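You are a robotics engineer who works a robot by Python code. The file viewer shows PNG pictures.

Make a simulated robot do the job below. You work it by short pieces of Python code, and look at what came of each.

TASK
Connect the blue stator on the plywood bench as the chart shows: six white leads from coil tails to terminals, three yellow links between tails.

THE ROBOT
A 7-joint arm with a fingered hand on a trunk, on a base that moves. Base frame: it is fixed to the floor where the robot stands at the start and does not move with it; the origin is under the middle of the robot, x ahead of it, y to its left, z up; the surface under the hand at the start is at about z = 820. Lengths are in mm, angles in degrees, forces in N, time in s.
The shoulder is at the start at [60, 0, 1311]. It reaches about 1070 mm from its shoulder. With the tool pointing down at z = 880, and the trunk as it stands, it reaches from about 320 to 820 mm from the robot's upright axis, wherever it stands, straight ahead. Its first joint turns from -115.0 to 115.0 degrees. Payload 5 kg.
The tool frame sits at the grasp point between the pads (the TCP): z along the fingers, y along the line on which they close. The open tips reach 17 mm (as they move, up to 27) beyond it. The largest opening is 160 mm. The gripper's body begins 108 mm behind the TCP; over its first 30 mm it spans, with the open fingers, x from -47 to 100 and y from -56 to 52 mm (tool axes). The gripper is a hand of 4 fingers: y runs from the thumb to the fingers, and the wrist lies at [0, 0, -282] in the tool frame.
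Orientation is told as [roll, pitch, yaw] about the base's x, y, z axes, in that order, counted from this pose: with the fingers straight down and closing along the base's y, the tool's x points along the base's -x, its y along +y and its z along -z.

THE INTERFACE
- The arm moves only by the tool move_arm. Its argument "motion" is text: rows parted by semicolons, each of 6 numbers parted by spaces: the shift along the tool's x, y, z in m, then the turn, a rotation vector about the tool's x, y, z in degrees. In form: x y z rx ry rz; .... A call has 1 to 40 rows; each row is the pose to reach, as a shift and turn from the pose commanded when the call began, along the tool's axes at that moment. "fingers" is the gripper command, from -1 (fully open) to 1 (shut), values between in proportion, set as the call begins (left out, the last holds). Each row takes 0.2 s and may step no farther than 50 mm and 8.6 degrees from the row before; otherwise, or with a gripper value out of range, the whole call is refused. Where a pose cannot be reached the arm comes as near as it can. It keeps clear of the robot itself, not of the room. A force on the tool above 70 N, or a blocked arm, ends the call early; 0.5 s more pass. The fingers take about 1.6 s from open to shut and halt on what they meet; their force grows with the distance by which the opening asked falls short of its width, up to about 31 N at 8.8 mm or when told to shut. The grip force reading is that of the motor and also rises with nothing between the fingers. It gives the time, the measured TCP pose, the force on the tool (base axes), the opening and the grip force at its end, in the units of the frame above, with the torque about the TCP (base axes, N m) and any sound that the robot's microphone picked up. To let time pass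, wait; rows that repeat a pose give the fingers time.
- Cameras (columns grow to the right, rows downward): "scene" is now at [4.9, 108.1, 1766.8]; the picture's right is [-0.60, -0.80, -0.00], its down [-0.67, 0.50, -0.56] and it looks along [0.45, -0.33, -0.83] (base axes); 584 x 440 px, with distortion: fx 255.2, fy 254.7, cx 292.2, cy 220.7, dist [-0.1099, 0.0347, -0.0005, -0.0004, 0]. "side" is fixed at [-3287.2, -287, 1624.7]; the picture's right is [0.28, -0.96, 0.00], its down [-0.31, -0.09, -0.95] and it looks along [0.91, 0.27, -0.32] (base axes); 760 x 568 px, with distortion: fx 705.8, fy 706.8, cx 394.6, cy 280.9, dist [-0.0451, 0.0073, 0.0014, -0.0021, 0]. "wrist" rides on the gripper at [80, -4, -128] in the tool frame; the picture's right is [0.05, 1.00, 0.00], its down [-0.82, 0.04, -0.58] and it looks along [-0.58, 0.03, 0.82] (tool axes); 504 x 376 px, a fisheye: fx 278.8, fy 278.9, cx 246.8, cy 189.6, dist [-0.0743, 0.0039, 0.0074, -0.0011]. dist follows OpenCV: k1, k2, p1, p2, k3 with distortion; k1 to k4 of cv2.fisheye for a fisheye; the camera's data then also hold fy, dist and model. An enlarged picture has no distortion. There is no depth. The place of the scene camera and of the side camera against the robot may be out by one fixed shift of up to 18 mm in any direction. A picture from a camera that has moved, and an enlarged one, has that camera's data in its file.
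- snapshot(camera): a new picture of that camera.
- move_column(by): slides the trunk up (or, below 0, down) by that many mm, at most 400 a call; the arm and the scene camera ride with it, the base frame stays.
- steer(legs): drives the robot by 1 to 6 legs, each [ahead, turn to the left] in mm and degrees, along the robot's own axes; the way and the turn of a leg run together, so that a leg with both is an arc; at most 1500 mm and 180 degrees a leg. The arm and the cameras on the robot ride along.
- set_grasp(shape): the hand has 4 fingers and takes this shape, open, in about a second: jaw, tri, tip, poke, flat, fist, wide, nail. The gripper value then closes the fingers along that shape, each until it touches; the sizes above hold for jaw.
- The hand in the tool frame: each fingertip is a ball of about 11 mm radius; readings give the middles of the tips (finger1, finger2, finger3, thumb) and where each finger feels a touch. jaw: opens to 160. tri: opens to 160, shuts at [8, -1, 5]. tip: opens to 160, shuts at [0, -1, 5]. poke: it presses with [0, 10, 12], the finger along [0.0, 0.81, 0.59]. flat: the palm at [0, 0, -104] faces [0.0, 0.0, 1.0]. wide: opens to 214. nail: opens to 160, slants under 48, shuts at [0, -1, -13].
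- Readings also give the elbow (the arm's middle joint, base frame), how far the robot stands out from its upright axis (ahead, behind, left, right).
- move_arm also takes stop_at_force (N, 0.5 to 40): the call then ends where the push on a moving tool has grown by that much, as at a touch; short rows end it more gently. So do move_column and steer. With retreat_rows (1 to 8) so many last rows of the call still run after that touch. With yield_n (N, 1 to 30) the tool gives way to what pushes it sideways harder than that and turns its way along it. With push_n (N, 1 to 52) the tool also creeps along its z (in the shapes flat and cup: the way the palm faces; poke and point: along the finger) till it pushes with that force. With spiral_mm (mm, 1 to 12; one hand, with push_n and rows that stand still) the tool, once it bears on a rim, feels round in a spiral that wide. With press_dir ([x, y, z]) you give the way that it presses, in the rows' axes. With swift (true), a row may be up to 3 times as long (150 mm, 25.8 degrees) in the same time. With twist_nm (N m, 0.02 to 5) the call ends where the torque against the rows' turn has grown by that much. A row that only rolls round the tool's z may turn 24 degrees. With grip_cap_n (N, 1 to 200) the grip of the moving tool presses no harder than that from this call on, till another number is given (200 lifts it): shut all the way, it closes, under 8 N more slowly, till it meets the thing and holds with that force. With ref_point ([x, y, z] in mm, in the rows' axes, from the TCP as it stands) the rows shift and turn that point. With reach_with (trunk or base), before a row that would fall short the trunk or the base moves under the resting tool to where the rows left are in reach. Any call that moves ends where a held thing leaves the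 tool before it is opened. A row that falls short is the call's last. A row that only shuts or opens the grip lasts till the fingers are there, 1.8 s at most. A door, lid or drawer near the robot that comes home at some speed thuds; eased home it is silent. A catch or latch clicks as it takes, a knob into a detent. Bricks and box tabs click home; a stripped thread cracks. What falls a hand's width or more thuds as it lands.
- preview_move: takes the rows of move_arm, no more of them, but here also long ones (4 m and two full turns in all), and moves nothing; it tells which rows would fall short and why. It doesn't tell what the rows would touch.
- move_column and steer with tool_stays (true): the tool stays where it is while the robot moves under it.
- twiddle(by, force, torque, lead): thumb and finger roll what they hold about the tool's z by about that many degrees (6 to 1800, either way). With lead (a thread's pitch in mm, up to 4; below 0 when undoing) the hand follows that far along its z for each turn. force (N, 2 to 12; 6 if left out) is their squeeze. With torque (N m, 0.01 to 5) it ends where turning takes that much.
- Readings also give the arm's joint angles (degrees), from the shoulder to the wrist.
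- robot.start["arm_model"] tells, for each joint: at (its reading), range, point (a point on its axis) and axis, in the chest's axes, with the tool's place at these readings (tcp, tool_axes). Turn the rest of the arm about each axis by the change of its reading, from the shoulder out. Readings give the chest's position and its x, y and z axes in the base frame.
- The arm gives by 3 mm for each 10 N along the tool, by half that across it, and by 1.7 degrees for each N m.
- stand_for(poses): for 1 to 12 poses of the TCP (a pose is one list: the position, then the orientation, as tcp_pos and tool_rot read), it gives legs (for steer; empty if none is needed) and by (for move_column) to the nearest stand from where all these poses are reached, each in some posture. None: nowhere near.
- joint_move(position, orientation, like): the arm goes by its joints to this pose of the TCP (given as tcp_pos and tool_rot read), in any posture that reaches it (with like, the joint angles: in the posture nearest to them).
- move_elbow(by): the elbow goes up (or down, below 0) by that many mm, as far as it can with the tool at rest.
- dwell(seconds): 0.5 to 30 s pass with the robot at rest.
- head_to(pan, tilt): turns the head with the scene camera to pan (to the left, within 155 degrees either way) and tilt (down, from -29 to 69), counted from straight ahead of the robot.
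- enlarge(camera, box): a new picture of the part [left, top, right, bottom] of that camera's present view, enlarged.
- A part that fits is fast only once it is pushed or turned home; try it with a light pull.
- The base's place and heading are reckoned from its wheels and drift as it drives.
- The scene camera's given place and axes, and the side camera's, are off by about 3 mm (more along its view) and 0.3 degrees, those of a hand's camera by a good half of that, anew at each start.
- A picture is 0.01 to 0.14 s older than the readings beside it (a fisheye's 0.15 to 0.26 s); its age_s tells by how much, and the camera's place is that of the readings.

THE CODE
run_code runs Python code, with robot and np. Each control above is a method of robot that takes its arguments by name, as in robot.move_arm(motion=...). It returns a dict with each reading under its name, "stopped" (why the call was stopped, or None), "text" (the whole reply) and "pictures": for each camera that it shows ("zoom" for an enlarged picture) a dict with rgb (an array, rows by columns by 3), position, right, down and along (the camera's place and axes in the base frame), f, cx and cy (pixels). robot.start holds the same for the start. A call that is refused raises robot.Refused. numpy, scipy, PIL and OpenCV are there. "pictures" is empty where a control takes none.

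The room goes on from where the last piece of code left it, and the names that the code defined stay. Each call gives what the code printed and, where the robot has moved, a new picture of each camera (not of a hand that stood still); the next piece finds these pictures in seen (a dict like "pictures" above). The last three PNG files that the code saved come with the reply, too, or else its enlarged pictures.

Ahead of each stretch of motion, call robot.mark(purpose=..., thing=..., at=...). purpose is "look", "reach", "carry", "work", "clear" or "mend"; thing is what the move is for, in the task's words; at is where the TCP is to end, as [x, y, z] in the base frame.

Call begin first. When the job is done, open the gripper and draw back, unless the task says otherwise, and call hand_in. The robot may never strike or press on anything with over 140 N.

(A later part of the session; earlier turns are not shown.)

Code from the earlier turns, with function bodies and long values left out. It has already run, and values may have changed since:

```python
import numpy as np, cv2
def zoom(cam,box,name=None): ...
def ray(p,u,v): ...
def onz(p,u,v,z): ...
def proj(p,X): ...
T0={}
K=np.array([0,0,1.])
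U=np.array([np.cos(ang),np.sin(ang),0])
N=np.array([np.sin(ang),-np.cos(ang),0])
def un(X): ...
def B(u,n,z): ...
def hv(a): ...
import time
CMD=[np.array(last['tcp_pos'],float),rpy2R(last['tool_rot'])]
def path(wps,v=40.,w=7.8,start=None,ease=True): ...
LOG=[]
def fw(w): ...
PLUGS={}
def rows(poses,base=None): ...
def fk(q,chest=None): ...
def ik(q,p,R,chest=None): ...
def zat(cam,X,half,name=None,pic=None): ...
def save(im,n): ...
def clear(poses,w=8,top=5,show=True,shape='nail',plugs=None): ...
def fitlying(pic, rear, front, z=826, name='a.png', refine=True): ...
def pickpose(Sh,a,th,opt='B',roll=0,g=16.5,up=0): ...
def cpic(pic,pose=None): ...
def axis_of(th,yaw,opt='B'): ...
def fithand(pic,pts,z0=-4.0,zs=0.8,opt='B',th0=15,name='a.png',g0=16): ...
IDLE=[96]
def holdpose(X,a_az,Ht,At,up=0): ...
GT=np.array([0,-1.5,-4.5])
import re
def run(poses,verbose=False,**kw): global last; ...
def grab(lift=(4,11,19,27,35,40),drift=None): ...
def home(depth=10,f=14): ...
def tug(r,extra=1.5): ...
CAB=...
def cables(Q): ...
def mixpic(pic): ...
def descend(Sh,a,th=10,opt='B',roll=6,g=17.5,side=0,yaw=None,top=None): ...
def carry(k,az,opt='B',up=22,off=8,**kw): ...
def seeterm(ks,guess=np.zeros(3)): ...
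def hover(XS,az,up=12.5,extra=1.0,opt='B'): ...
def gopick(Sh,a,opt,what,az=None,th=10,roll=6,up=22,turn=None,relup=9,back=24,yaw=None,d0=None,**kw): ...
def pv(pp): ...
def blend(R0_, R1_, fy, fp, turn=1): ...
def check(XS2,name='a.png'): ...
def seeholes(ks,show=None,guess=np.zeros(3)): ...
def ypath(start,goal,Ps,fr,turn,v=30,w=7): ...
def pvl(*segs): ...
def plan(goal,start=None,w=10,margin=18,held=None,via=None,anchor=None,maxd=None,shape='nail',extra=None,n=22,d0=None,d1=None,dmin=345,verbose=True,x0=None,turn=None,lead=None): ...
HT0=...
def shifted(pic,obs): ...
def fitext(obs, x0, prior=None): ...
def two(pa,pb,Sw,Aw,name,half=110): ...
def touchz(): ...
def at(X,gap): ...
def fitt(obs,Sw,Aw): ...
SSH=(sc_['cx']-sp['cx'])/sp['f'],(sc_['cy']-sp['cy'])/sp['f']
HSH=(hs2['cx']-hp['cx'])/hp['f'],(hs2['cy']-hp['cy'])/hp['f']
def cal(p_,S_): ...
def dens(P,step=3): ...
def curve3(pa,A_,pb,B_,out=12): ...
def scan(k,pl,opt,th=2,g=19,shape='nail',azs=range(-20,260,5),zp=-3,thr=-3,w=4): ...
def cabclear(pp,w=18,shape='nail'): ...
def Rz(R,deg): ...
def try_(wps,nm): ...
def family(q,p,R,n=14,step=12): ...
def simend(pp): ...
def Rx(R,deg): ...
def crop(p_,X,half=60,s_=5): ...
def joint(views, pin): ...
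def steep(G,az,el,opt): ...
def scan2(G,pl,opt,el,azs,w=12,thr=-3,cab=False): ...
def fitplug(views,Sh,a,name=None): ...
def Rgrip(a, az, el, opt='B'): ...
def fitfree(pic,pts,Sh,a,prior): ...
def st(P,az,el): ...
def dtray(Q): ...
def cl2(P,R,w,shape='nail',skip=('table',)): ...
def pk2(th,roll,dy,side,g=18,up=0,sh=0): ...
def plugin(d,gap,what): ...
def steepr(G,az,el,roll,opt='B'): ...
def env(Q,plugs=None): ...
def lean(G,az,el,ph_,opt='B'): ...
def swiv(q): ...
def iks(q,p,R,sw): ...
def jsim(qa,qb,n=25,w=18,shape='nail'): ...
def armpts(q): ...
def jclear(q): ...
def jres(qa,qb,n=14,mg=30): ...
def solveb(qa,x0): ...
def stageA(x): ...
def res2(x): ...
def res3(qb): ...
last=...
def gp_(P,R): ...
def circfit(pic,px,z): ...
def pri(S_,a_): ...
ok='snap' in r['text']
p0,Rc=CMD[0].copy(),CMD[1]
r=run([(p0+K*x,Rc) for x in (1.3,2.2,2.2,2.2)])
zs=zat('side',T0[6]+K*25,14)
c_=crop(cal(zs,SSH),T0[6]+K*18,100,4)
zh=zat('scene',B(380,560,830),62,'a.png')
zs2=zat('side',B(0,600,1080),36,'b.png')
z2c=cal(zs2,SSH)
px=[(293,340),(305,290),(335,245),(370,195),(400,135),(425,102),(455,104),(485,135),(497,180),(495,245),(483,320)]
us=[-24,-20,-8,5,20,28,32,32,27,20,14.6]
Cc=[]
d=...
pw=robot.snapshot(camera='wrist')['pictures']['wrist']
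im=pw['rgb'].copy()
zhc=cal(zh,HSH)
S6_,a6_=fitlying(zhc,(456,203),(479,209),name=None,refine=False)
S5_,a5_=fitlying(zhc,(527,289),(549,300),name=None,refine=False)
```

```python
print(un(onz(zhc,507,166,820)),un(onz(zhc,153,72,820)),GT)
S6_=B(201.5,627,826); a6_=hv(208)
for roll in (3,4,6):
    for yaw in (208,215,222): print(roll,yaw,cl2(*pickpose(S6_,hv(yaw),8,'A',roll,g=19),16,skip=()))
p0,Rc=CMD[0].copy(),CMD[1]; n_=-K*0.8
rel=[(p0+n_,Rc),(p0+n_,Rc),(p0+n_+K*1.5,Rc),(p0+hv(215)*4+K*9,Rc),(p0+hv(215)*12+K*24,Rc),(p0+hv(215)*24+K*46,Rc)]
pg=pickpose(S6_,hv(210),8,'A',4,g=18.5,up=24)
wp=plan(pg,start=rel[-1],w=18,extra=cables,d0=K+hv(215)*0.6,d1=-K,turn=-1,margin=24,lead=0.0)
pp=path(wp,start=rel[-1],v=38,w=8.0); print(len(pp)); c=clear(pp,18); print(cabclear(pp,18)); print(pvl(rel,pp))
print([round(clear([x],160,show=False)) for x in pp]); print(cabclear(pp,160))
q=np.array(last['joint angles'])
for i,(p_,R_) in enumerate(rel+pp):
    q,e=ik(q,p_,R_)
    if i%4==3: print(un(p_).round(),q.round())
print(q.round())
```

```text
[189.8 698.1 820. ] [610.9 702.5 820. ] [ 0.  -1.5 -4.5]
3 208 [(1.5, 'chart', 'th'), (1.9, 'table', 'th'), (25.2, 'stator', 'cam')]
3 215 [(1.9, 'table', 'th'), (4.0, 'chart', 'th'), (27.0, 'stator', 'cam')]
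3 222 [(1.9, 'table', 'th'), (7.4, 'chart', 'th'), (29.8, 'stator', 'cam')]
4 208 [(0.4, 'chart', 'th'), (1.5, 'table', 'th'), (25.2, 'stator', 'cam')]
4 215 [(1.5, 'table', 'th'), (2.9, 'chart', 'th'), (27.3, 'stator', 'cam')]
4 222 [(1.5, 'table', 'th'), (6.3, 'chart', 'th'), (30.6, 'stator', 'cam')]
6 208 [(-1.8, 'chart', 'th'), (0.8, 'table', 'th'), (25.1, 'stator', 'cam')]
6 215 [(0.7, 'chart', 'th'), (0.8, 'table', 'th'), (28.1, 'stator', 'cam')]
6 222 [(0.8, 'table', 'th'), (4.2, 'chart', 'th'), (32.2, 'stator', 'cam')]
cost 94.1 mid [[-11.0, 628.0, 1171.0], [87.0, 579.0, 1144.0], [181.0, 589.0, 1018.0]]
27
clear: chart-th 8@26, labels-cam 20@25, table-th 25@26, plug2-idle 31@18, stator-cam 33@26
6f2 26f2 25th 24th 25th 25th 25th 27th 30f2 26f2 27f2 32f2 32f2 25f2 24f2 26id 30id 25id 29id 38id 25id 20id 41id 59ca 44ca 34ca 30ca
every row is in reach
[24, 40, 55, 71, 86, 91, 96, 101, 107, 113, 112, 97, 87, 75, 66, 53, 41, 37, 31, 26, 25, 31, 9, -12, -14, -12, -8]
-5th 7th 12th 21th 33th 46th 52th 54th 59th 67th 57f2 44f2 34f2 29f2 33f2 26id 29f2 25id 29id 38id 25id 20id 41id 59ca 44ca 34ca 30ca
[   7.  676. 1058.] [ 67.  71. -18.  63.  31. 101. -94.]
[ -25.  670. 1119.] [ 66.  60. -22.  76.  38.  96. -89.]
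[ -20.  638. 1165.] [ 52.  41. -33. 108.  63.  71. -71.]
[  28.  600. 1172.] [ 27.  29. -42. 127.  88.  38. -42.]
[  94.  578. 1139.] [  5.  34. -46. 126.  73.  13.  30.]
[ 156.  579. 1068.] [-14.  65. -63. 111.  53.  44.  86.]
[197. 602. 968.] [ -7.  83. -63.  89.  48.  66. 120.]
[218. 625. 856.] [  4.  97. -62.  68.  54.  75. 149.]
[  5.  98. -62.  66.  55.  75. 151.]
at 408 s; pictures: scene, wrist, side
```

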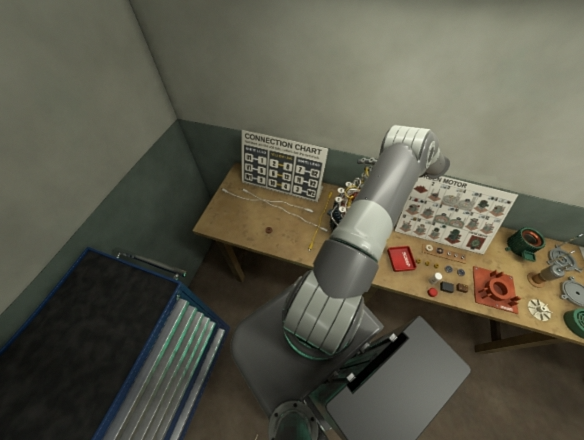

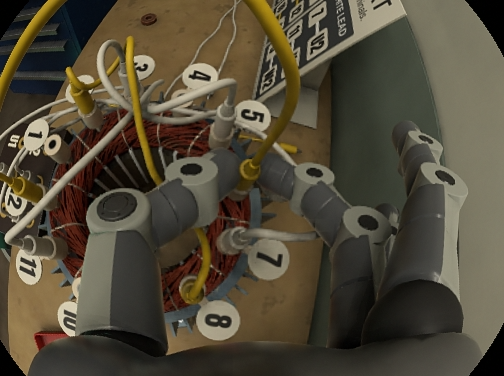

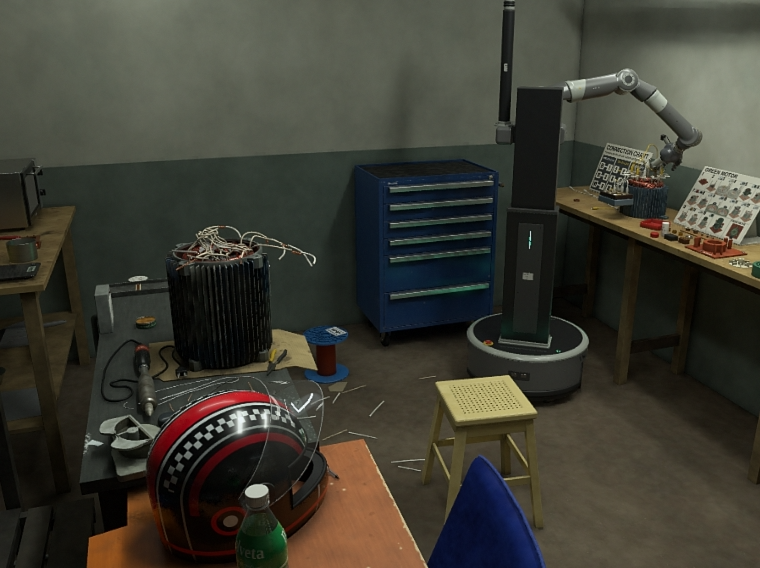

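```python
print(HT0); 
HtA=HT0*[-1,1,1]; AtA=axis_of(8,0,'A'); IDLE[0]=96
for az in range(70,135,5):
    P,R=holdpose(T0['U1'],az,HtA,AtA); print(az,cl2(P,R,6,skip=()),cabclear([(P,R)],6))
pk6=pickpose(S6_,hv(210),8,'A',4,g=18.5,up=0)
pe=holdpose(T0['U1']+hv(100)*8,100,HtA,AtA,up=25)
wpc=plan(pe,start=(pk6[0]+K*40,pk6[1]),w=8,held=(HtA,AtA),d0=K,d1=-K*0.5-hv(100)*0.5,extra=cables)
ppc=path(wpc,start=(pk6[0]+K*40,pk6[1]),v=28,w=6.8); print(len(ppc)); clear(ppc,8)
print(robot.preview_move(motion=rows((rel+pp)[2::2]+[pk6]+ppc[::2]+[pe]))['text'][:400])
for i,(p_,R_) in enumerate([pk6]+ppc):
    q,e=ik(q,p_,R_)
    if i%4==3: print(un(p_).round(),q.round())
print(q.round())
```

```text
[-17.5  -2.3  -3.3]
70 [(6.0, 'board', 'th'), (11.5, 'stator', 'idle'), (18.4, 'plugW2', 'f2')] -15id
75 [(6.0, 'board', 'th'), (19.1, 'stator', 'idle'), (20.7, 'plugW2', 'f2')] -13id
80 [(5.9, 'board', 'th'), (20.2, 'plugV1', 'th'), (22.8, 'plugW2', 'f2')] -8id
85 [(5.9, 'board', 'th'), (18.0, 'plugV1', 'th'), (24.6, 'plugW2', 'f2')] -0id
90 [(5.9, 'board', 'th'), (15.8, 'plugV1', 'th'), (26.1, 'plugW2', 'f2')] 7id
95 [(5.9, 'board', 'th'), (13.2, 'plugV1', 'th'), (27.5, 'plugW2', 'f2')] 14id
100 [(5.9, 'board', 'th'), (10.5, 'plugV1', 'th'), (28.9, 'plugW2', 'f2')] 15th
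105 [(5.9, 'board', 'th'), (7.6, 'plugV1', 'th'), (30.3, 'plugW2', 'f2')] 12th
110 [(4.5, 'plugV1', 'th'), (5.9, 'board', 'th'), (31.7, 'plugW2', 'f2')] 10th
115 [(1.3, 'plugV1', 'th'), (5.9, 'board', 'th'), (33.0, 'plugW2', 'f2')] 7th
120 [(-1.9, 'plugV1', 'th'), (5.9, 'board', 'th'), (34.3, 'plugW2', 'f2')] 5th
125 [(-5.4, 'plugV1', 'th'), (5.9, 'board', 'th'), (35.5, 'plugW2', 'f2')] 2th
130 [(-8.9, 'plugV1', 'th'), (5.9, 'board', 'th'), (35.6, 'plugW2', 'th')] 0th
cost 40.2 mid [[198.0, 584.0, 930.0], [150.0, 507.0, 975.0], [81.0, 443.0, 991.0]]
22
clear: labels-cam 18@2, chart-th 21@0, plugV1-th 21@21, board-th 31@21, table-idle 32@0
would fall short: row 25, 26, 27, 28, 29 (row 25: the arm would meet the robot's body; short by 35.0 mm and 22.0 degrees; another posture of the arm reaches the last pose; with reach_with the robot looks for a place from which the rows are in reach)
fingertips at the last pose, as now bent (base frame): [[370.0, -314.0, 950.0], [292.0, -333.0, 980.0], [376.0, -320.0, 1010.0], [264.0, -336.0, 980.0
[215. 617. 893.] [ -5.  91. -62.  87.  71.  63. 152.]
[192. 574. 938.] [-19.  87. -61. 115. 108.  49. 146.]
[158. 517. 971.] [-38.  95. -57. 133. 147.  46. 149.]
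[108. 463. 989.] [-57. 105. -43. 139. 186.  31. 164.]
[ 51. 427. 989.] [-78. 118. -30. 135. 227.   5. 181.]
[-90. 126. -27. 130. 241. -13. 196.]
at 408 s; pictures: scene, wrist, side
```

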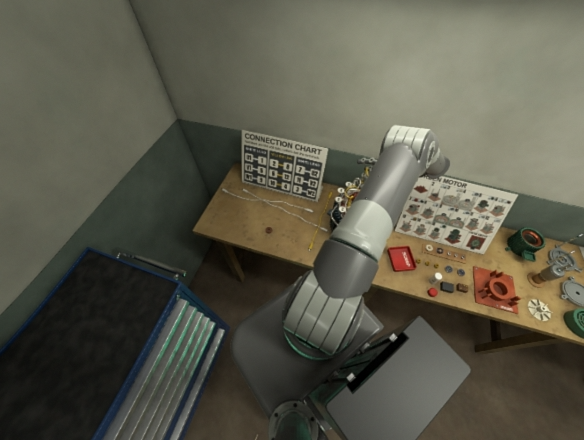

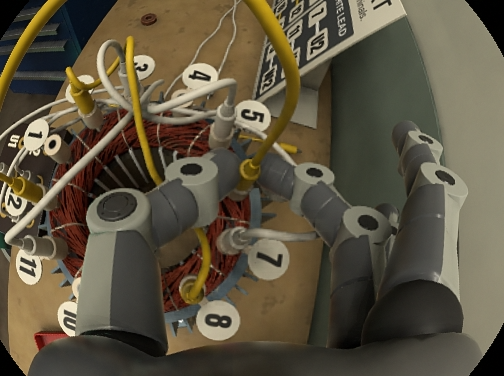

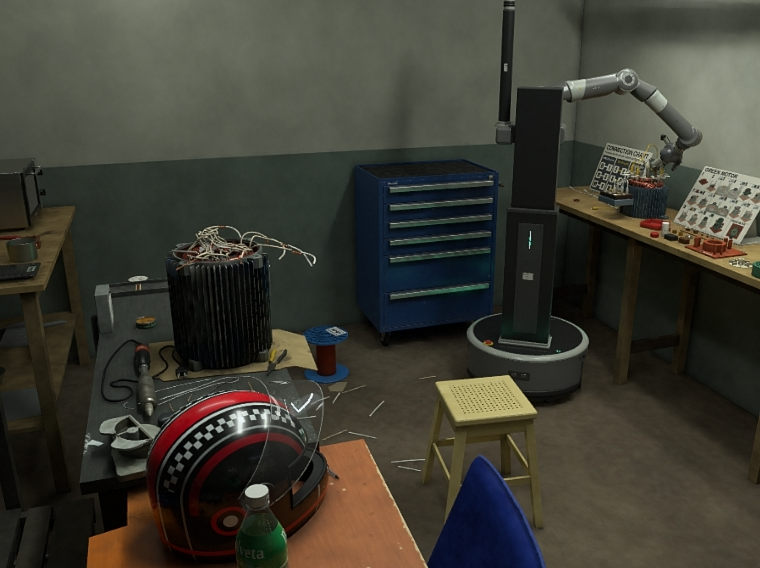

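```python
for i,(ps_,kw,tx_) in enumerate(LOG):
    d={l.split(':')[0]:l.split(':',1)[1] for l in tx_.split('\n') if ':' in l}
    if 'snap' in tx_ or kw.get('push_n'):
        R_=ps_[-1][1]; print(i,d['time'],'SNAP' if 'snap' in tx_ else 'pick',un(ps_[-1][0]).round(),'z',un(R_[:,2]).round(1),'x',un(R_[:,0]).round(1),np.round(eval(d['joint angles'])))
```

```text
11  27.7 pick [204. 497. 822.] z [-0.3  0.1 -1. ] x [ 1.  -0.  -0.3] [ 19.  71.  -8.  99. -41.  20.  61.]
17  41.9 SNAP [ -6. 475. 948.] z [ 0.4  0.9 -0.1] x [0.1 0.1 1. ] [  90.   86.   -6.  118.  -21. -122.  112.]
23  56.5 pick [337. 446. 821.] z [ 0.2 -0.1 -1. ] x [-1.   0.1 -0.2] [ 77. 104.  64.  96.  99. -68.  92.]
29  73.6 SNAP [ -19.  680. 1038.] z [ 1.   0.2 -0.1] x [0.1 0.  1. ] [  95.   94.   23.   47.  -94. -109.  169.]
34  86.1 pick [198. 536. 821.] z [-0.2  0.1 -1. ] x [ 1.   0.1 -0.2] [   1.   82.  -38.   94. -101.  -33.  171.]
39  101.5 SNAP [-46. 476. 953.] z [ 0.5  0.9 -0. ] x [0. 0. 1.] [ 101.   88.   -2.  110.  -38. -117.  113.]
44  115.8 pick [294. 478. 822.] z [ 0.2 -0.1 -1. ] x [-1.   0.  -0.2] [ 79.  99.  60.  95. 104. -63.  87.]
52  133.3 SNAP [ -57.  562. 1038.] z [ 0.4  0.9 -0.1] x [0.  0.1 1. ] [  99.   73.    4.  117.  -34. -105.  113.]
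57  147.9 pick [212. 426. 822.] z [-0.2 -0.1 -1. ] x [-1.   0.1  0.1] [   6.   73.  -25.  103. -119.  -32.  -11.]
62  160.0 SNAP [ 34. 476. 956.] z [-0.3  0.9 -0.1] x [ 0.  -0.1 -1. ] [  23.   92.   -4.  123.  101. -132.  -12.]
67  172.6 pick [355. 515. 821.] z [ 0.1 -0.1 -1. ] x [-1.   0.1 -0.1] [  52.   84.   37.   80.  -64.   44. -142.]
72  185.1 SNAP [  58.  586. 1039.] z [-1.  -0.1 -0.1] x [-0.1 -0.   1. ] [  22.   88.  -12.   56.  -92.  124. -166.]
77  196.2 pick [204. 395. 823.] z [-0.2 -0.1 -1. ] x [-1.   0.   0.2] [  52.   73.   25.  107.  -83.   38. -106.]
82  209.6 SNAP [-10. 431. 954.] z [-0.5  0.9 -0.1] x [ 0. -0. -1.] [   8.   97.   -9.  124. -144.  110.   95.]
88  226.0 pick [293. 615. 824.] z [ 0.2 -0.  -1. ] x [-0.9 -0.4 -0.1] [  65.   92.   49.   70.  -79.   52. -120.]
93  241.8 pick [312. 451. 821.] z [ 0.2  0.  -1. ] x [ 0.9 -0.4  0.2] [  72.   90.   48.  105. -119.   46.   63.]
99  254.4 SNAP [  42.  658. 1040.] z [-1.  -0.1  0. ] x [-0. -0. -1.] [  29.  104.  -14.   24. -112.  139.  -14.]
104  268.0 pick [288. 375. 820.] z [ 0.2 -0.1 -1. ] x [-1.  -0.  -0.2] [  36.   69.    9.  111. -140.   -4.  -15.]
110  286.4 SNAP [  40.  558. 1038.] z [-0.8  0.6 -0.1] x [-0.1  0.   1. ] [  -3.   79.  -26.  110.  -99.   70. -106.]
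124  333.3 SNAP [ -65.  654. 1042.] z [ 1.   0.2 -0.1] x [0.1 0.  1. ] [  74.   95.  -37.   47.   -6. -156. -164.]
132  352.2 pick [-155.  458.  818.] z [-0.1 -0.1 -1. ] x [-0.2  1.  -0.1] [  19.  111.  -68.  101.  -47.  -82. -129.]
138  367.4 SNAP [ -27.  540. 1038.] z [-0.1  1.  -0.1] x [-0.   0.1  1. ] [   0.  105.  -37.  130.   83. -110. -170.]
153  406.5 SNAP [  11.  676. 1042.] z [ 0.8  0.  -0.6] x [ 0.6 -0.2  0.8] [ 67.  72. -18.  63.  32. 101. -94.]
at 408 s; pictures: none, as the robot has not moved
```

```python
IDLE[0]=125; cand={}
for ld in (0.0,0.7,-0.7):
    wp=plan(pg,start=rel[-1],w=18,extra=cables,d0=K+hv(215)*0.6,d1=-K,turn=1,margin=24,lead=ld)
    pp=path(wp,start=rel[-1],v=38,w=8.0); cand[ld]=pp; print(ld,len(pp)); c=clear(pp,18); print(cabclear(pp,18))
    print(robot.preview_move(motion=rows((rel+pp)[-40:]))['text'].split('\n')[0][:300])
    print(robot.preview_move(motion=rows((rel+pp)[2::2]+[pk6]+ppc[::2]+[pe]))['text'].split('\n')[0][:300])
    q=np.array(last['joint angles'])
    for i,(p_,R_) in enumerate(rel+pp):
        q,e=ik(q,p_,R_)
        if i%6==5: print(un(p_).round(),q.round())
    print(q.round())
```

```text
cost 107.8 mid [[27.0, 729.0, 1144.0], [128.0, 718.0, 1067.0], [198.0, 648.0, 942.0]]
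0.0 24
clear: chart-th 8@23, labels-cam 22@22, wall-wrist 23@8, table-th 25@23, stator-cam 33@23
4f2 18f2 28th 32th 35th 32th 28th 26th 24th 23th 25th 26th 29th 34th 43th 56th 63ca 65ca 60ca 48ca 40ca 35ca 31ca 30ca
every row is in reach
every row is in reach
[ -13.  676. 1095.] [ 69.  68. -19.  63.  28. 105. -94.]
[  12.  720. 1145.] [  63.   68.  -16.   46.    8.  109. -113.]
[ 117.  725. 1082.] [  44.   65.  -18.   55.   -0.   84. -124.]
[198. 648. 942.] [  29.   68.  -14.   72.   -6.   54. -136.]
[219. 627. 846.] [  34.   79.   -4.   66.  -16.   50. -166.]
[  34.   79.   -4.   66.  -16.   50. -166.]
cost 98.1 mid [[12.0, 649.0, 1191.0], [103.0, 648.0, 1170.0], [180.0, 637.0, 1030.0]]
0.7 25
clear: chart-th 8@24, labels-cam 21@23, wall-wrist 24@9, table-th 25@24, stator-cam 33@24
3f2 18f2 32f2 32f2 28f2 25f2 25f2 28f2 34f2 33th 32th 30th 27th 25th 33th 49th 68th 85th 80th 72ca 67ca 66ca 43ca 34ca 30ca
every row is in reach
every row is in reach
[ -13.  676. 1095.] [ 69.  68. -19.  63.  28. 105. -94.]
[  -9.  655. 1170.] [  67.   68.  -12.   44.  -11.  129. -125.]
[  64.  647. 1196.] [  50.   59.  -10.   51.  -31.  118. -144.]
[ 164.  642. 1071.] [  35.   59.   -5.   69.  -33.   79. -145.]
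[218. 625. 859.] [  39.   77.    6.   68.  -32.   51. -157.]
[  40.   79.    7.   66.  -32.   51. -158.]
cost 81.7 mid [[12.0, 650.0, 1184.0], [115.0, 618.0, 1156.0], [195.0, 611.0, 1017.0]]
-0.7 23
clear: chart-th 8@22, labels-cam 20@21, table-th 25@22, stator-cam 33@22, wall-idle 46@0
13f2 36f2 28f2 24f2 25th 25th 29th 30th 27th 25th 26th 32th 47th 54th 51th 53th 61th 60ca 54ca 39ca 33ca 30ca 30ca
every row is in reach
every row is in reach
[ -13.  676. 1095.] [ 69.  68. -19.  63.  28. 105. -94.]
[  60.  632. 1187.] [  51.   51.  -21.   72.    4.  100. -104.]
[ 169.  610. 1083.] [  37.   54.  -14.   77.   -2.   78. -120.]
[211. 616. 942.] [  34.   67.   -6.   73.  -11.   59. -144.]
[  35.   78.   -2.   66.  -19.   50. -165.]
at 408 s; pictures: scene, wrist, side
```

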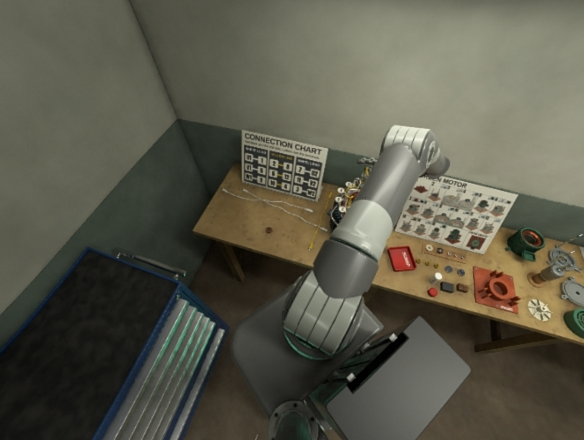

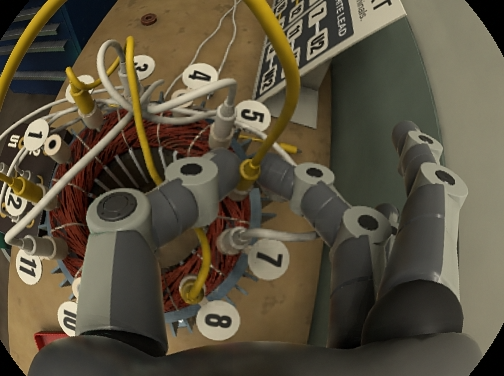

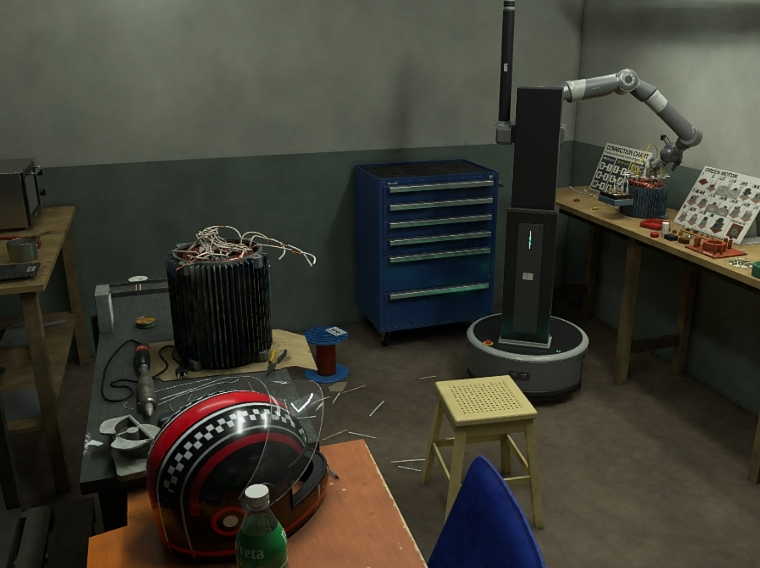

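```python
pg=pickpose(S6_,hv(210),8,'A',4,g=18.5,up=40)
wp=plan(pg,start=rel[-1],w=18,extra=cables,d0=K+hv(215)*0.6,d1=-K,turn=1,margin=28,lead=-0.7)
pp=path(wp,start=rel[-1],v=38,w=8.0); c=clear(pp,18); print(cabclear(pp,18))
co=[min(clear([x],160,show=False),float(re.match(r'-?\d+',cabclear([x],160)).group())) for x in pp]; print(np.round(co))
k=max(range(4,11),key=lambda i:min(co[i:i+4])); print('shape at row',k,un(pp[k][0]))
pa_=path(wp[:int(np.argmin([np.linalg.norm(w_[0]-pp[k][0]) for w_ in wp]))+1],start=rel[-1],v=38,w=8.0)
pb_=path(wp[int(np.argmin([np.linalg.norm(w_[0]-pp[k][0]) for w_ in wp]))+1:],start=pa_[-1],v=36,w=7.8)
t_=pv(rel+pa_+pb_); print(t_,len(pa_),len(pb_))
if 'every row' in t_ and c>8 and min(co[k:k+4])>15:
    robot.mark(purpose='clear',thing='yellow link 6-12, plug in tail 6',at=[float(x) for x in pa_[-1][0]])
    r=run(rel+pa_,fingers=fw(17))
    robot.mark(purpose='reach',thing='white lead for U1-1, near plug',at=[float(x) for x in pg[0]-K*40])
    last=robot.set_grasp(shape='nail')
    r=run(pb_,fingers=fw(17)); time.sleep(0.4)
    zp=zat('wrist',S6_-13*a6_,50,'a.png'); zh=zat('scene',B(200,650,880),36,'b.png'); zs=zat('side',B(0,600,1080),36,'c.png')
```

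```text
cost 82.3 mid [[24.0, 682.0, 1188.0], [125.0, 665.0, 1170.0], [196.0, 631.0, 1037.0]]
clear: chart-th 13@22, labels-cam 20@22, wall-idle 40@2, stator-cam 40@22, table-th 41@22
13f2 35f2 32th 29th 30th 30th 29th 30th 31th 29th 33th 45th 61th 65th 66th 65th 69th 62ca 60ca 50ca 39ca 35ca 34ca
[  5.  39.  40.  43.  44.  35.  22.   8.  -5. -18. -20.  -9.   7.  19.  12.  19.  38.  45.  23.   1. -14. -16. -13.]
shape at row 4 [  48.5  681.4 1196.1]
every row is in reach 6 19
at 408 s; pictures: scene, wrist, side
```

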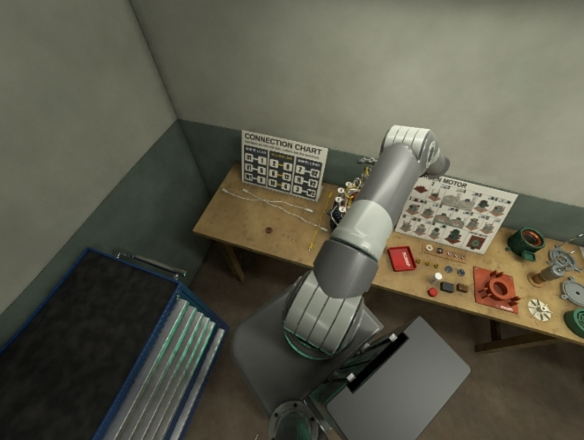

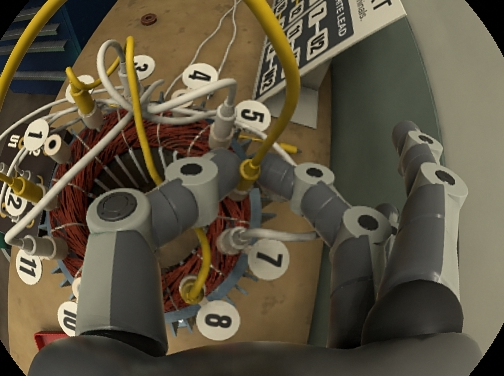

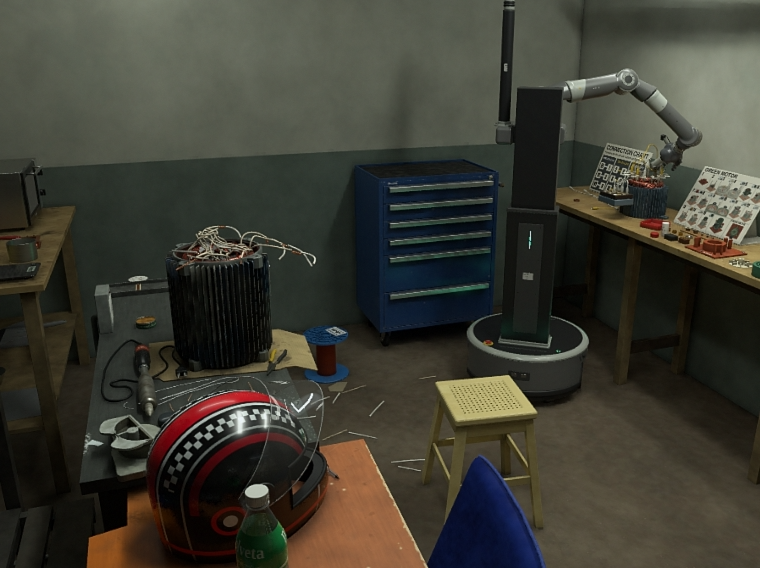

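```python
ws=[max(18,160-16*i) for i in range(len(pb_)+1)]
co=[min(clear([x],w_,show=False),float(re.match(r'-?\d+',cabclear([x],w_)).group())) for x,w_ in zip([pa_[-1]]+pb_,ws)]; print(np.round(co))
if min(co[:12])>15:
    robot.mark(purpose='clear',thing='yellow link 6-12, plug in tail 6',at=[float(x) for x in pa_[-1][0]])
    r=run(rel+pa_,fingers=fw(17))
    robot.mark(purpose='reach',thing='white lead for U1-1, near plug',at=[float(x) for x in pg[0]-K*40])
    last=robot.set_grasp(shape='nail')
    r=run(pb_,fingers=fw(17)); time.sleep(0.4)
    zp=zat('wrist',S6_-13*a6_,50,'a.png'); zh=zat('scene',B(200,650,880),36,'b.png'); zs=zat('side',B(0,600,1080),36,'c.png')
```

```text
[44. 36. 23. 15.  7. 10. 14. 24. 44. 62. 51. 47. 49. 57. 57. 44. 34. 24. 16. 13.]
at 408 s; pictures: none, as the robot has not moved
```

```python
i=4; print(cl2(*([pa_[-1]]+pb_)[i],ws[i]),cabclear([([pa_[-1]]+pb_)[i]],ws[i]))
j=int(np.argmin([np.linalg.norm(w_[0]-pa_[-1][0]) for w_ in wp]))
wp2=[(p_+(K*16-N*10)*np.exp(-((i-j-10)/13)**2)*min(1,i/8),R_) for i,(p_,R_) in enumerate(wp)]; wp2[-1]=pg
pa_=path(wp2[:j+1],start=rel[-1],v=38,w=8.0); pb_=path(wp2[j+1:],start=pa_[-1],v=36,w=7.8)
ws=[max(18,160-17*i) for i in range(len(pb_)+1)]
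co=[min(clear([x],w_,show=False),float(re.match(r'-?\d+',cabclear([x],w_)).group())) for x,w_ in zip([pa_[-1]]+pb_,ws)]; print(np.round(co)); t_=pv(rel+pa_+pb_); print(t_,cabclear(pa_,18,'tip'))
if min(co[:12])>14 and 'every row' in t_:
    robot.mark(purpose='clear',thing='yellow link 6-12, plug in tail 6',at=[float(x) for x in pa_[-1][0]])
    r=run(rel+pa_,fingers=fw(17))
    robot.mark(purpose='reach',thing='white lead for U1-1, near plug',at=[float(x) for x in pg[0]-K*40])
    last=robot.set_grasp(shape='nail')
    r=run(pb_,fingers=fw(17)); time.sleep(0.4)
    zp=zat('wrist',S6_-13*a6_,50,'a.png'); zh=zat('scene',B(200,650,880),36,'b.png'); zs=zat('side',B(0,600,1080),36,'c.png')
```

```text
[(53.4, 'wall', 'wrist'), (92.9, 'chart', 'idle'), (107.0, 'plug5', 'th')] 7th
[52. 46. 38. 32. 24. 23. 25. 30. 47. 65. 54. 47. 49. 56. 58. 45. 34. 24. 16. 13.]
every row is in reach -1f2 21f2 18th 15th 20th 23th
t 411.7 un [  49.9  675.6 1205.6] err [-0.3 -0.1  0.4] rot [-0.2 -0.2 -0.1] F [0.5, 0.4, 0.1] w 17.2 g 0.0 elbow [  34.  379. 1559.] q [  55.   57.  -21.   58.    3.  111. -100.] 
t 416.9 un [219.4 627.2 860.8] err [-0.   0.5 -0.9] rot [ 0.1 -0.   0. ] F [0.6, 0.2, 0.4] w 16.5 g 0.2 elbow [ 176.  399. 1433.] q [  36.   76.   -1.   68.  -20.   50. -164.]
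at 417 s; pictures: scene, wrist, side, a.png, b.png, c.png
```

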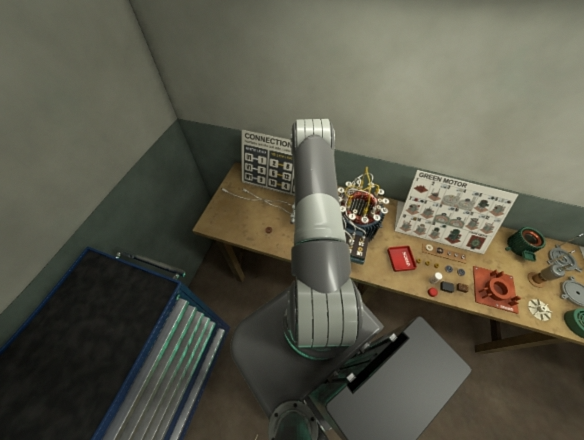

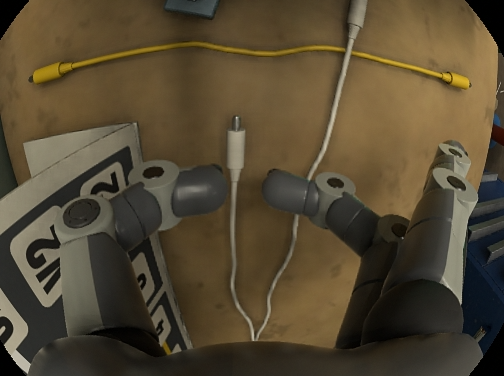

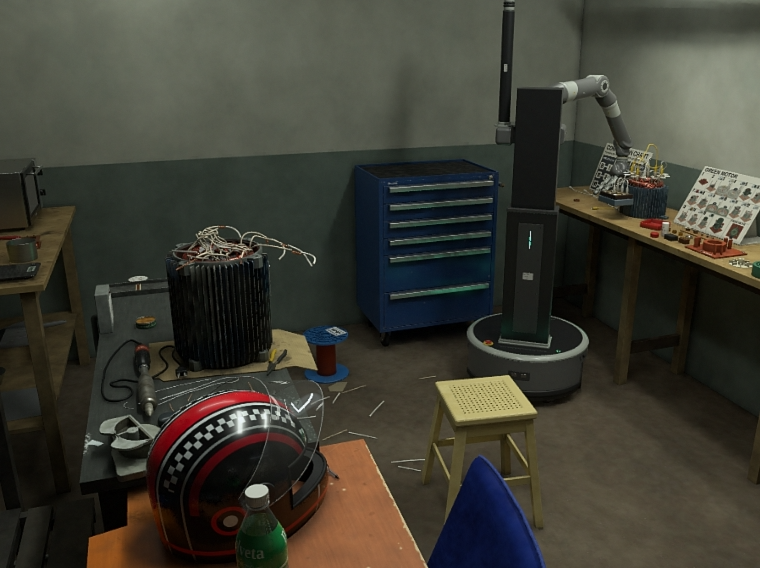

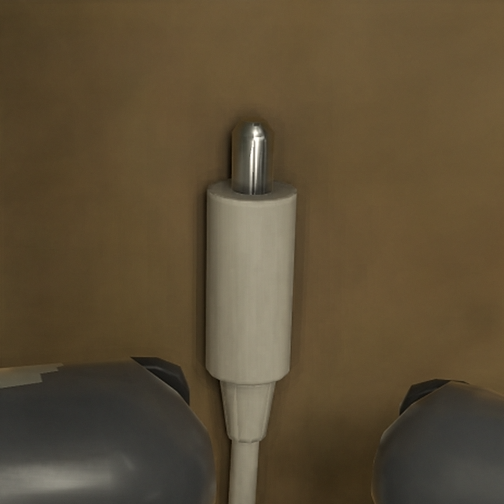

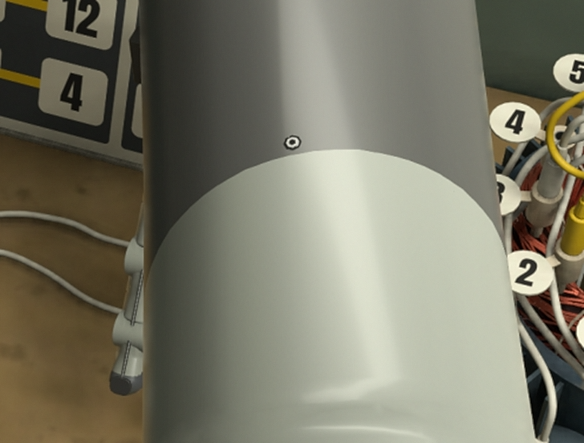

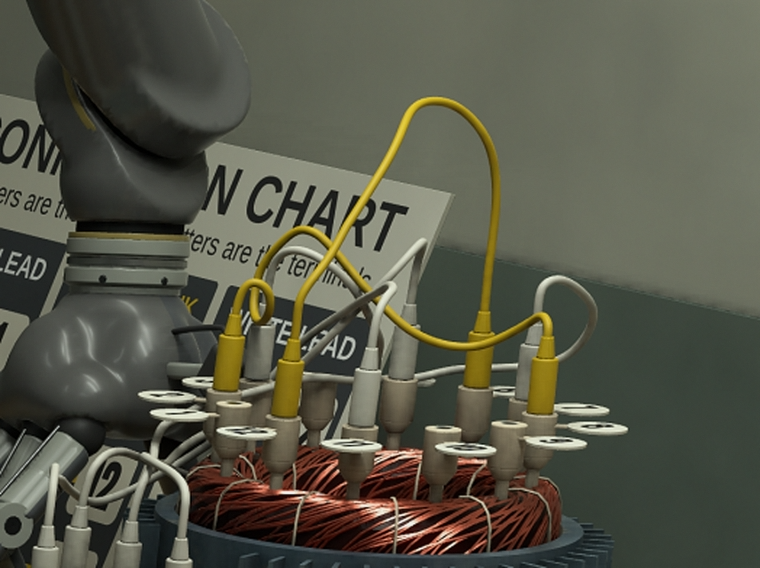

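```python
pw=robot.snapshot(camera='wrist')['pictures']['wrist']
Sh,a=fitlying(mixpic(zp),(247,374),(251,194))
pm=mixpic(pw); print('chart foot',un(onz(pm,135,123,820)),un(onz(pm,190,345,820)),un(onz(pm,158,230,820)))
zc=zoom('wrist',[60,100,200,240],'b.png')
print('YL',un(onz(pm,33,77,826)),un(onz(pm,60,70,826)),un(onz(pm,468,83,826)),un(onz(pm,449,77,826)))
for roll in (3,4,5):
    for dy in (0,4,8): print(roll,dy,cl2(*pickpose(Sh,Rz(dy)@a if False else hv(np.degrees(np.arctan2(a[1],a[0]))+dy),8,'A',roll,g=19),16.5,skip=()))
print(last['fingertips'])
```

```text
shoulder [202.8 630.1 826. ] dir 210.7
chart foot [193.1 698.6 820. ] [463.6 704.3 820. ] [280.9 697.4 820. ]
YL [139.8 781.  826. ] [142.3 752.2 826. ] [154.7 422.8 826. ] [154.3 452.6 826. ]
3 0 [(-0.8, 'chart', 'th'), (1.8, 'table', 'th'), (27.4, 'stator', 'cam')]
3 4 [(0.7, 'chart', 'th'), (1.8, 'table', 'th'), (28.6, 'stator', 'cam')]
3 8 [(1.8, 'table', 'th'), (2.5, 'chart', 'th'), (30.2, 'stator', 'cam')]
4 0 [(-1.9, 'chart', 'th'), (1.5, 'table', 'th'), (27.6, 'stator', 'cam')]
4 4 [(-0.4, 'chart', 'th'), (1.5, 'table', 'th'), (29.0, 'stator', 'cam')]
4 8 [(1.4, 'chart', 'th'), (1.5, 'table', 'th'), (30.8, 'stator', 'cam')]
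5 0 [(-3.0, 'chart', 'th'), (1.1, 'table', 'th'), (27.8, 'stator', 'cam')]
5 4 [(-1.5, 'chart', 'th'), (1.1, 'table', 'th'), (29.4, 'stator', 'cam')]
5 8 [(0.3, 'chart', 'th'), (1.1, 'table', 'th'), (31.5, 'stator', 'cam')]
[[29.7, 122.0, -12.5], [-0.2, 18.8, -12.1], [-30.0, 122.7, -13.4], [0.5, -21.5, -14.1]]
at 417 s; pictures: a.png, b.png
```

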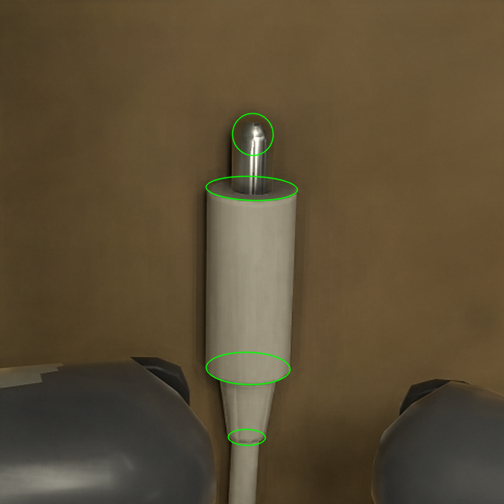

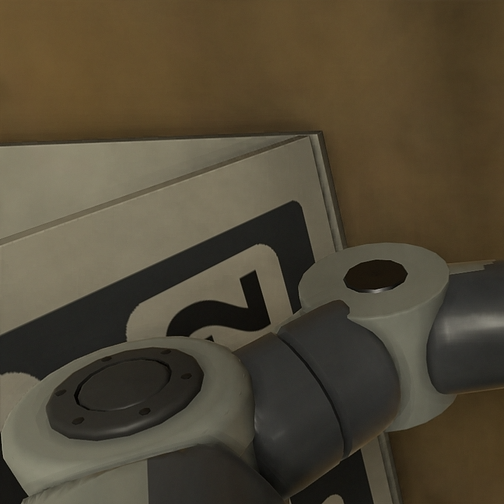

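```python
robot.mark(purpose='reach',thing='white lead for U1-1, near plug',at=[float(x) for x in pickpose(Sh,a,8,'A',3,g=19)[0]])
r=descend(Sh,a,th=8,opt='A',roll=3,g=19,yaw=216); print(r['touch'],r['fingertips'])
zp=zoom('wrist',[197,130,297,230],'a.png'); zc=zoom('wrist',[40,130,180,270],'b.png')
```

```text
t 420.6 un [221.2 629.1 819.2] err [ 0.1 -0.8 -0. ] rot [-0.2 -0.3 -0.1] F [-0.6, -0.1, 1.5] w 16.5 g 0.0 elbow [ 170.  404. 1398.] q [  38.   81.    3.   64.  -28.   47. -163.] STOP stopped in row 13: the force on the tool changed by as much as was ask
    ['touch: [-, -, -, [-7.1, -17.6, -1.9]]']
above plan -2.4
[None, None, None, [-7.1, -17.6, -1.9]] [[30.0, 125.4, -15.3], [-0.2, 18.8, -12.1], [-30.0, 122.1, -12.2], [0.5, -21.5, -14.1]]
at 421 s; pictures: scene, wrist, side, a.png, b.png
```

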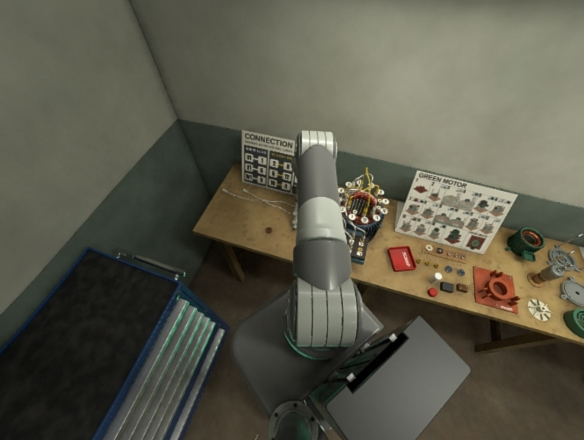

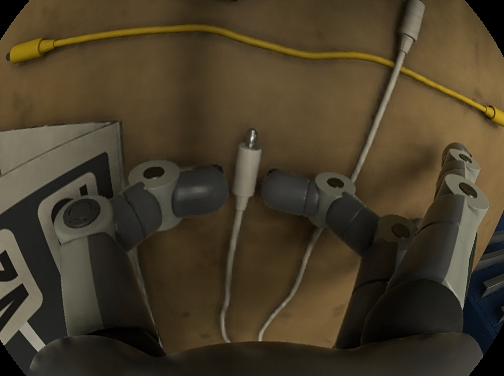

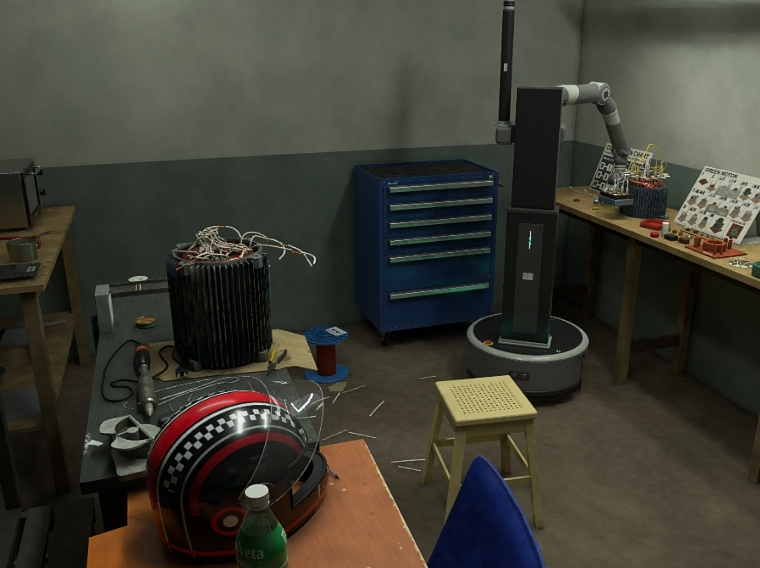

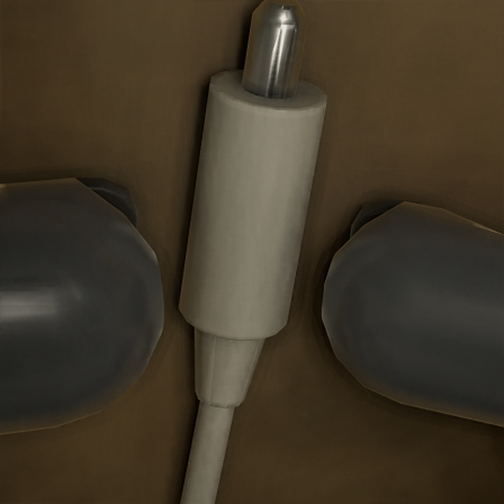

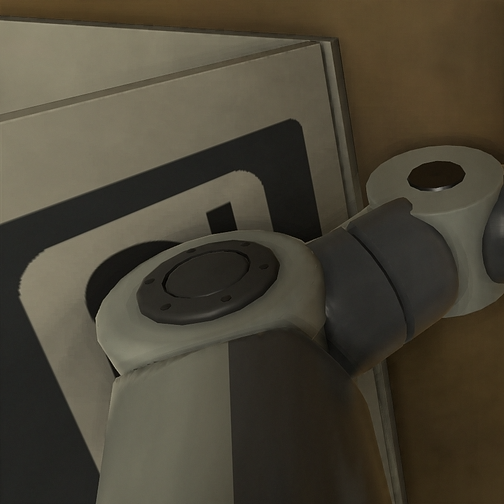

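```python
S_,a_=fitlying(cpic(zp),(234,318),(268,92),z=825.5,name=None); St=CMD[1].T@(S_-CMD[0]); print('tool',St,CMD[1].T@a_)
if 16<St[0]<21.5:
    r=grab()
    robot.mark(purpose='carry',thing='white lead U1-1, near plug to terminal U1',at=[float(x) for x in holdpose(T0['U1'],100,HtA,AtA)[0]])
    p0,Rc=CMD[0].copy(),CMD[1]
    r=run([(p0+K*h-N*d,Rc) for h,d in ((4,0),(11,0.5),(19,1.5),(28,3),(36,5),(41,6.5))],fingers=1,grip_cap_n=20); time.sleep(0.4); print(r['fingertips'])
    zp=zoom('wrist',[205,122,289,206],'a.png')
```

```text
shoulder [202.6 630.1 825.5] dir 210.6
tool [19.2  0.4 -3.6] [1.  0.1 0.1]
t 422.5 un [221.5 629.  819.1] err [ 0.3 -0.8  0.8] rot [ 0.6 -0.  -0.1] F [-1.1, 0.8, 4.5] w 5.8 g 5.5 elbow [ 166.  405. 1395.] q [  38.   82.    4.   63.  -28.   48. -164.] 
    ['mean force: [-0.46, 0.6, 3.29]', 'touch: [-, [-0.3, 3.3, -8.8], [-31.0, 113.2, 2.6], [-0.7, -6.5, -9.2]]']
   tips [[29.4, 106.1, -0.6], [1.0, 12.1, -11.5], [-29.9, 113.9, -5.6], [-0.1, -17.0, -13.9]]
t 424.2 un [222.  621.7 859. ] err [ 0.8 -1.6 -0.3] rot [0.2 0.  0.1] F [0.3, 0.0, 0.3] w 3.3 g 16.3 elbow [ 168.  401. 1436.] q [  38.   76.    3.   70.  -28.   48. -163.] 
    ['touch: [-, [3.8, 4.7, -2.9], -, [3.7, -7.2, -2.5]]']
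[[29.1, 105.0, -0.5], [0.6, 12.4, -11.2], [-30.4, 104.9, -1.1], [0.4, -15.7, -14.8]]
at 424 s; pictures: scene, wrist, side, a.png
```

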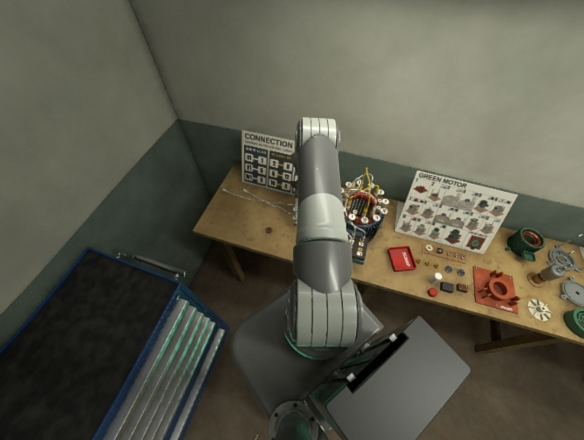

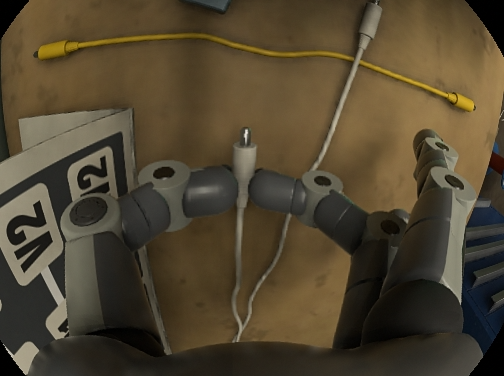

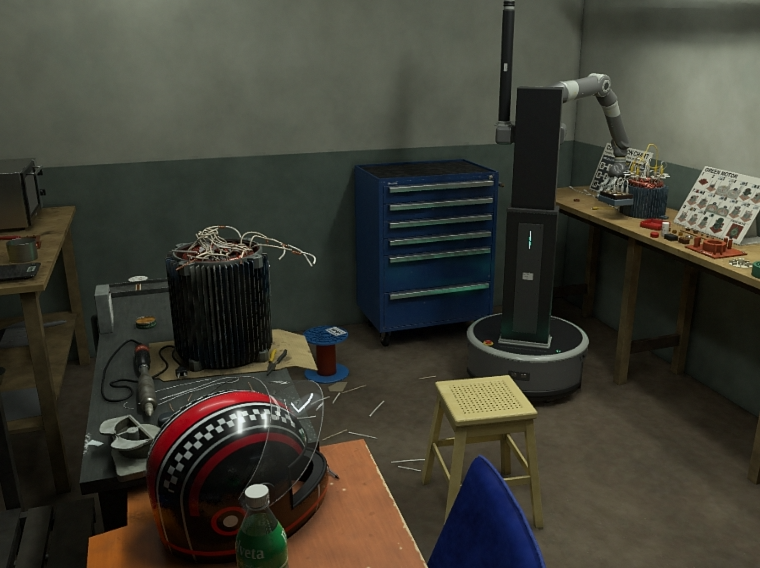

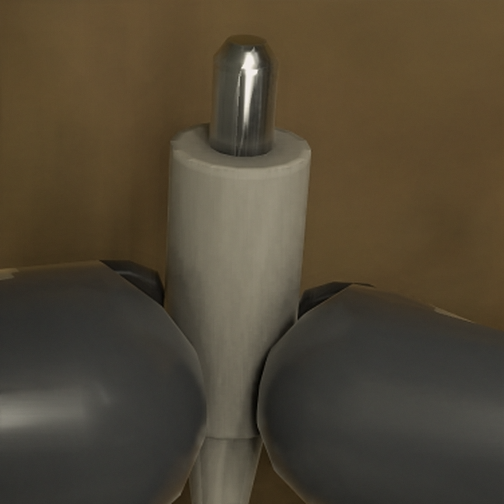

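```python
pts={'front':[(169,146),(185,130),(311,152),(290,166),(240,170),(190,162),(297,136)],'rear':[(230,439),(210,438),(255,437)],'tip':[(245,35),(220,48),(272,50)]}
Ht,At=fithand(zp,pts,z0=touchz()-0.6,zs=0.6,opt='A',th0=8,g0=19); print(Ht,At)
IDLE[0]=96; AZ=100
pe=holdpose(T0['U1']+hv(AZ)*6,AZ,Ht,At,up=26)
wpc=plan(pe,w=8,held=(Ht,At),d0=K-N*0.3,d1=-K*0.6-hv(AZ)*0.4,extra=cables,margin=22)
ppc=path(wpc,v=28,w=6.8); print(len(ppc)); c=clear(ppc,8); print(cabclear(ppc,8)); print(pv(ppc+[holdpose(T0['U1'],AZ,Ht,At,up=-5)]))
q=np.array(last['joint angles'])
for i,(p_,R_) in enumerate(ppc):
    q,e=ik(q,p_,R_)
    if i%4==3: print(un(p_).round(),q.round(),un(fk(q)[3][3]).round())
print(q.round())
```

```text
g 18.3 y -2.3 z -2.9 tilt 6.5 yaw 0.3 rms 0.5 pin [25.1 -2.2 -0.1]
[18.2 -2.2 -0.9] [1.  0.  0.1]
cost 40.9 mid [[205.0, 571.0, 923.0], [159.0, 494.0, 965.0], [83.0, 437.0, 988.0]]
23
clear: plugV1-th 22@22, labels-cam 23@0, chart-th 27@0, table-idle 28@0, board-th 33@22
35ca 31ca 34ca 32ca 39ca 46ca 51ca 47th 39th 36th 33th 29th 24th 24th 25th 25th 23th 24th 24th 22th 20th 18th 17th
every row is in reach
[215. 597. 901.] [  28.   62.   -7.   97.  -19.   15. -130.] [ 207.  360. 1526.]
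[195. 548. 937.] [   6.   60.  -26.  120.    6.  -21. -103.] [ 305.  278. 1544.]
[159. 494. 965.] [ -6.  66. -26. 135.  40. -52. -83.] [ 363.  228. 1507.]
[105. 449. 984.] [-12.  78. -20. 139.  71. -74. -55.] [ 400.  196. 1429.]
[ 49. 426. 989.] [-16.  90. -16. 135.  94. -81. -31.] [ 413.  168. 1343.]
[-17.  94. -16. 129. 104. -81. -23.]
at 424 s; pictures: scene, wrist, side, a.png
```

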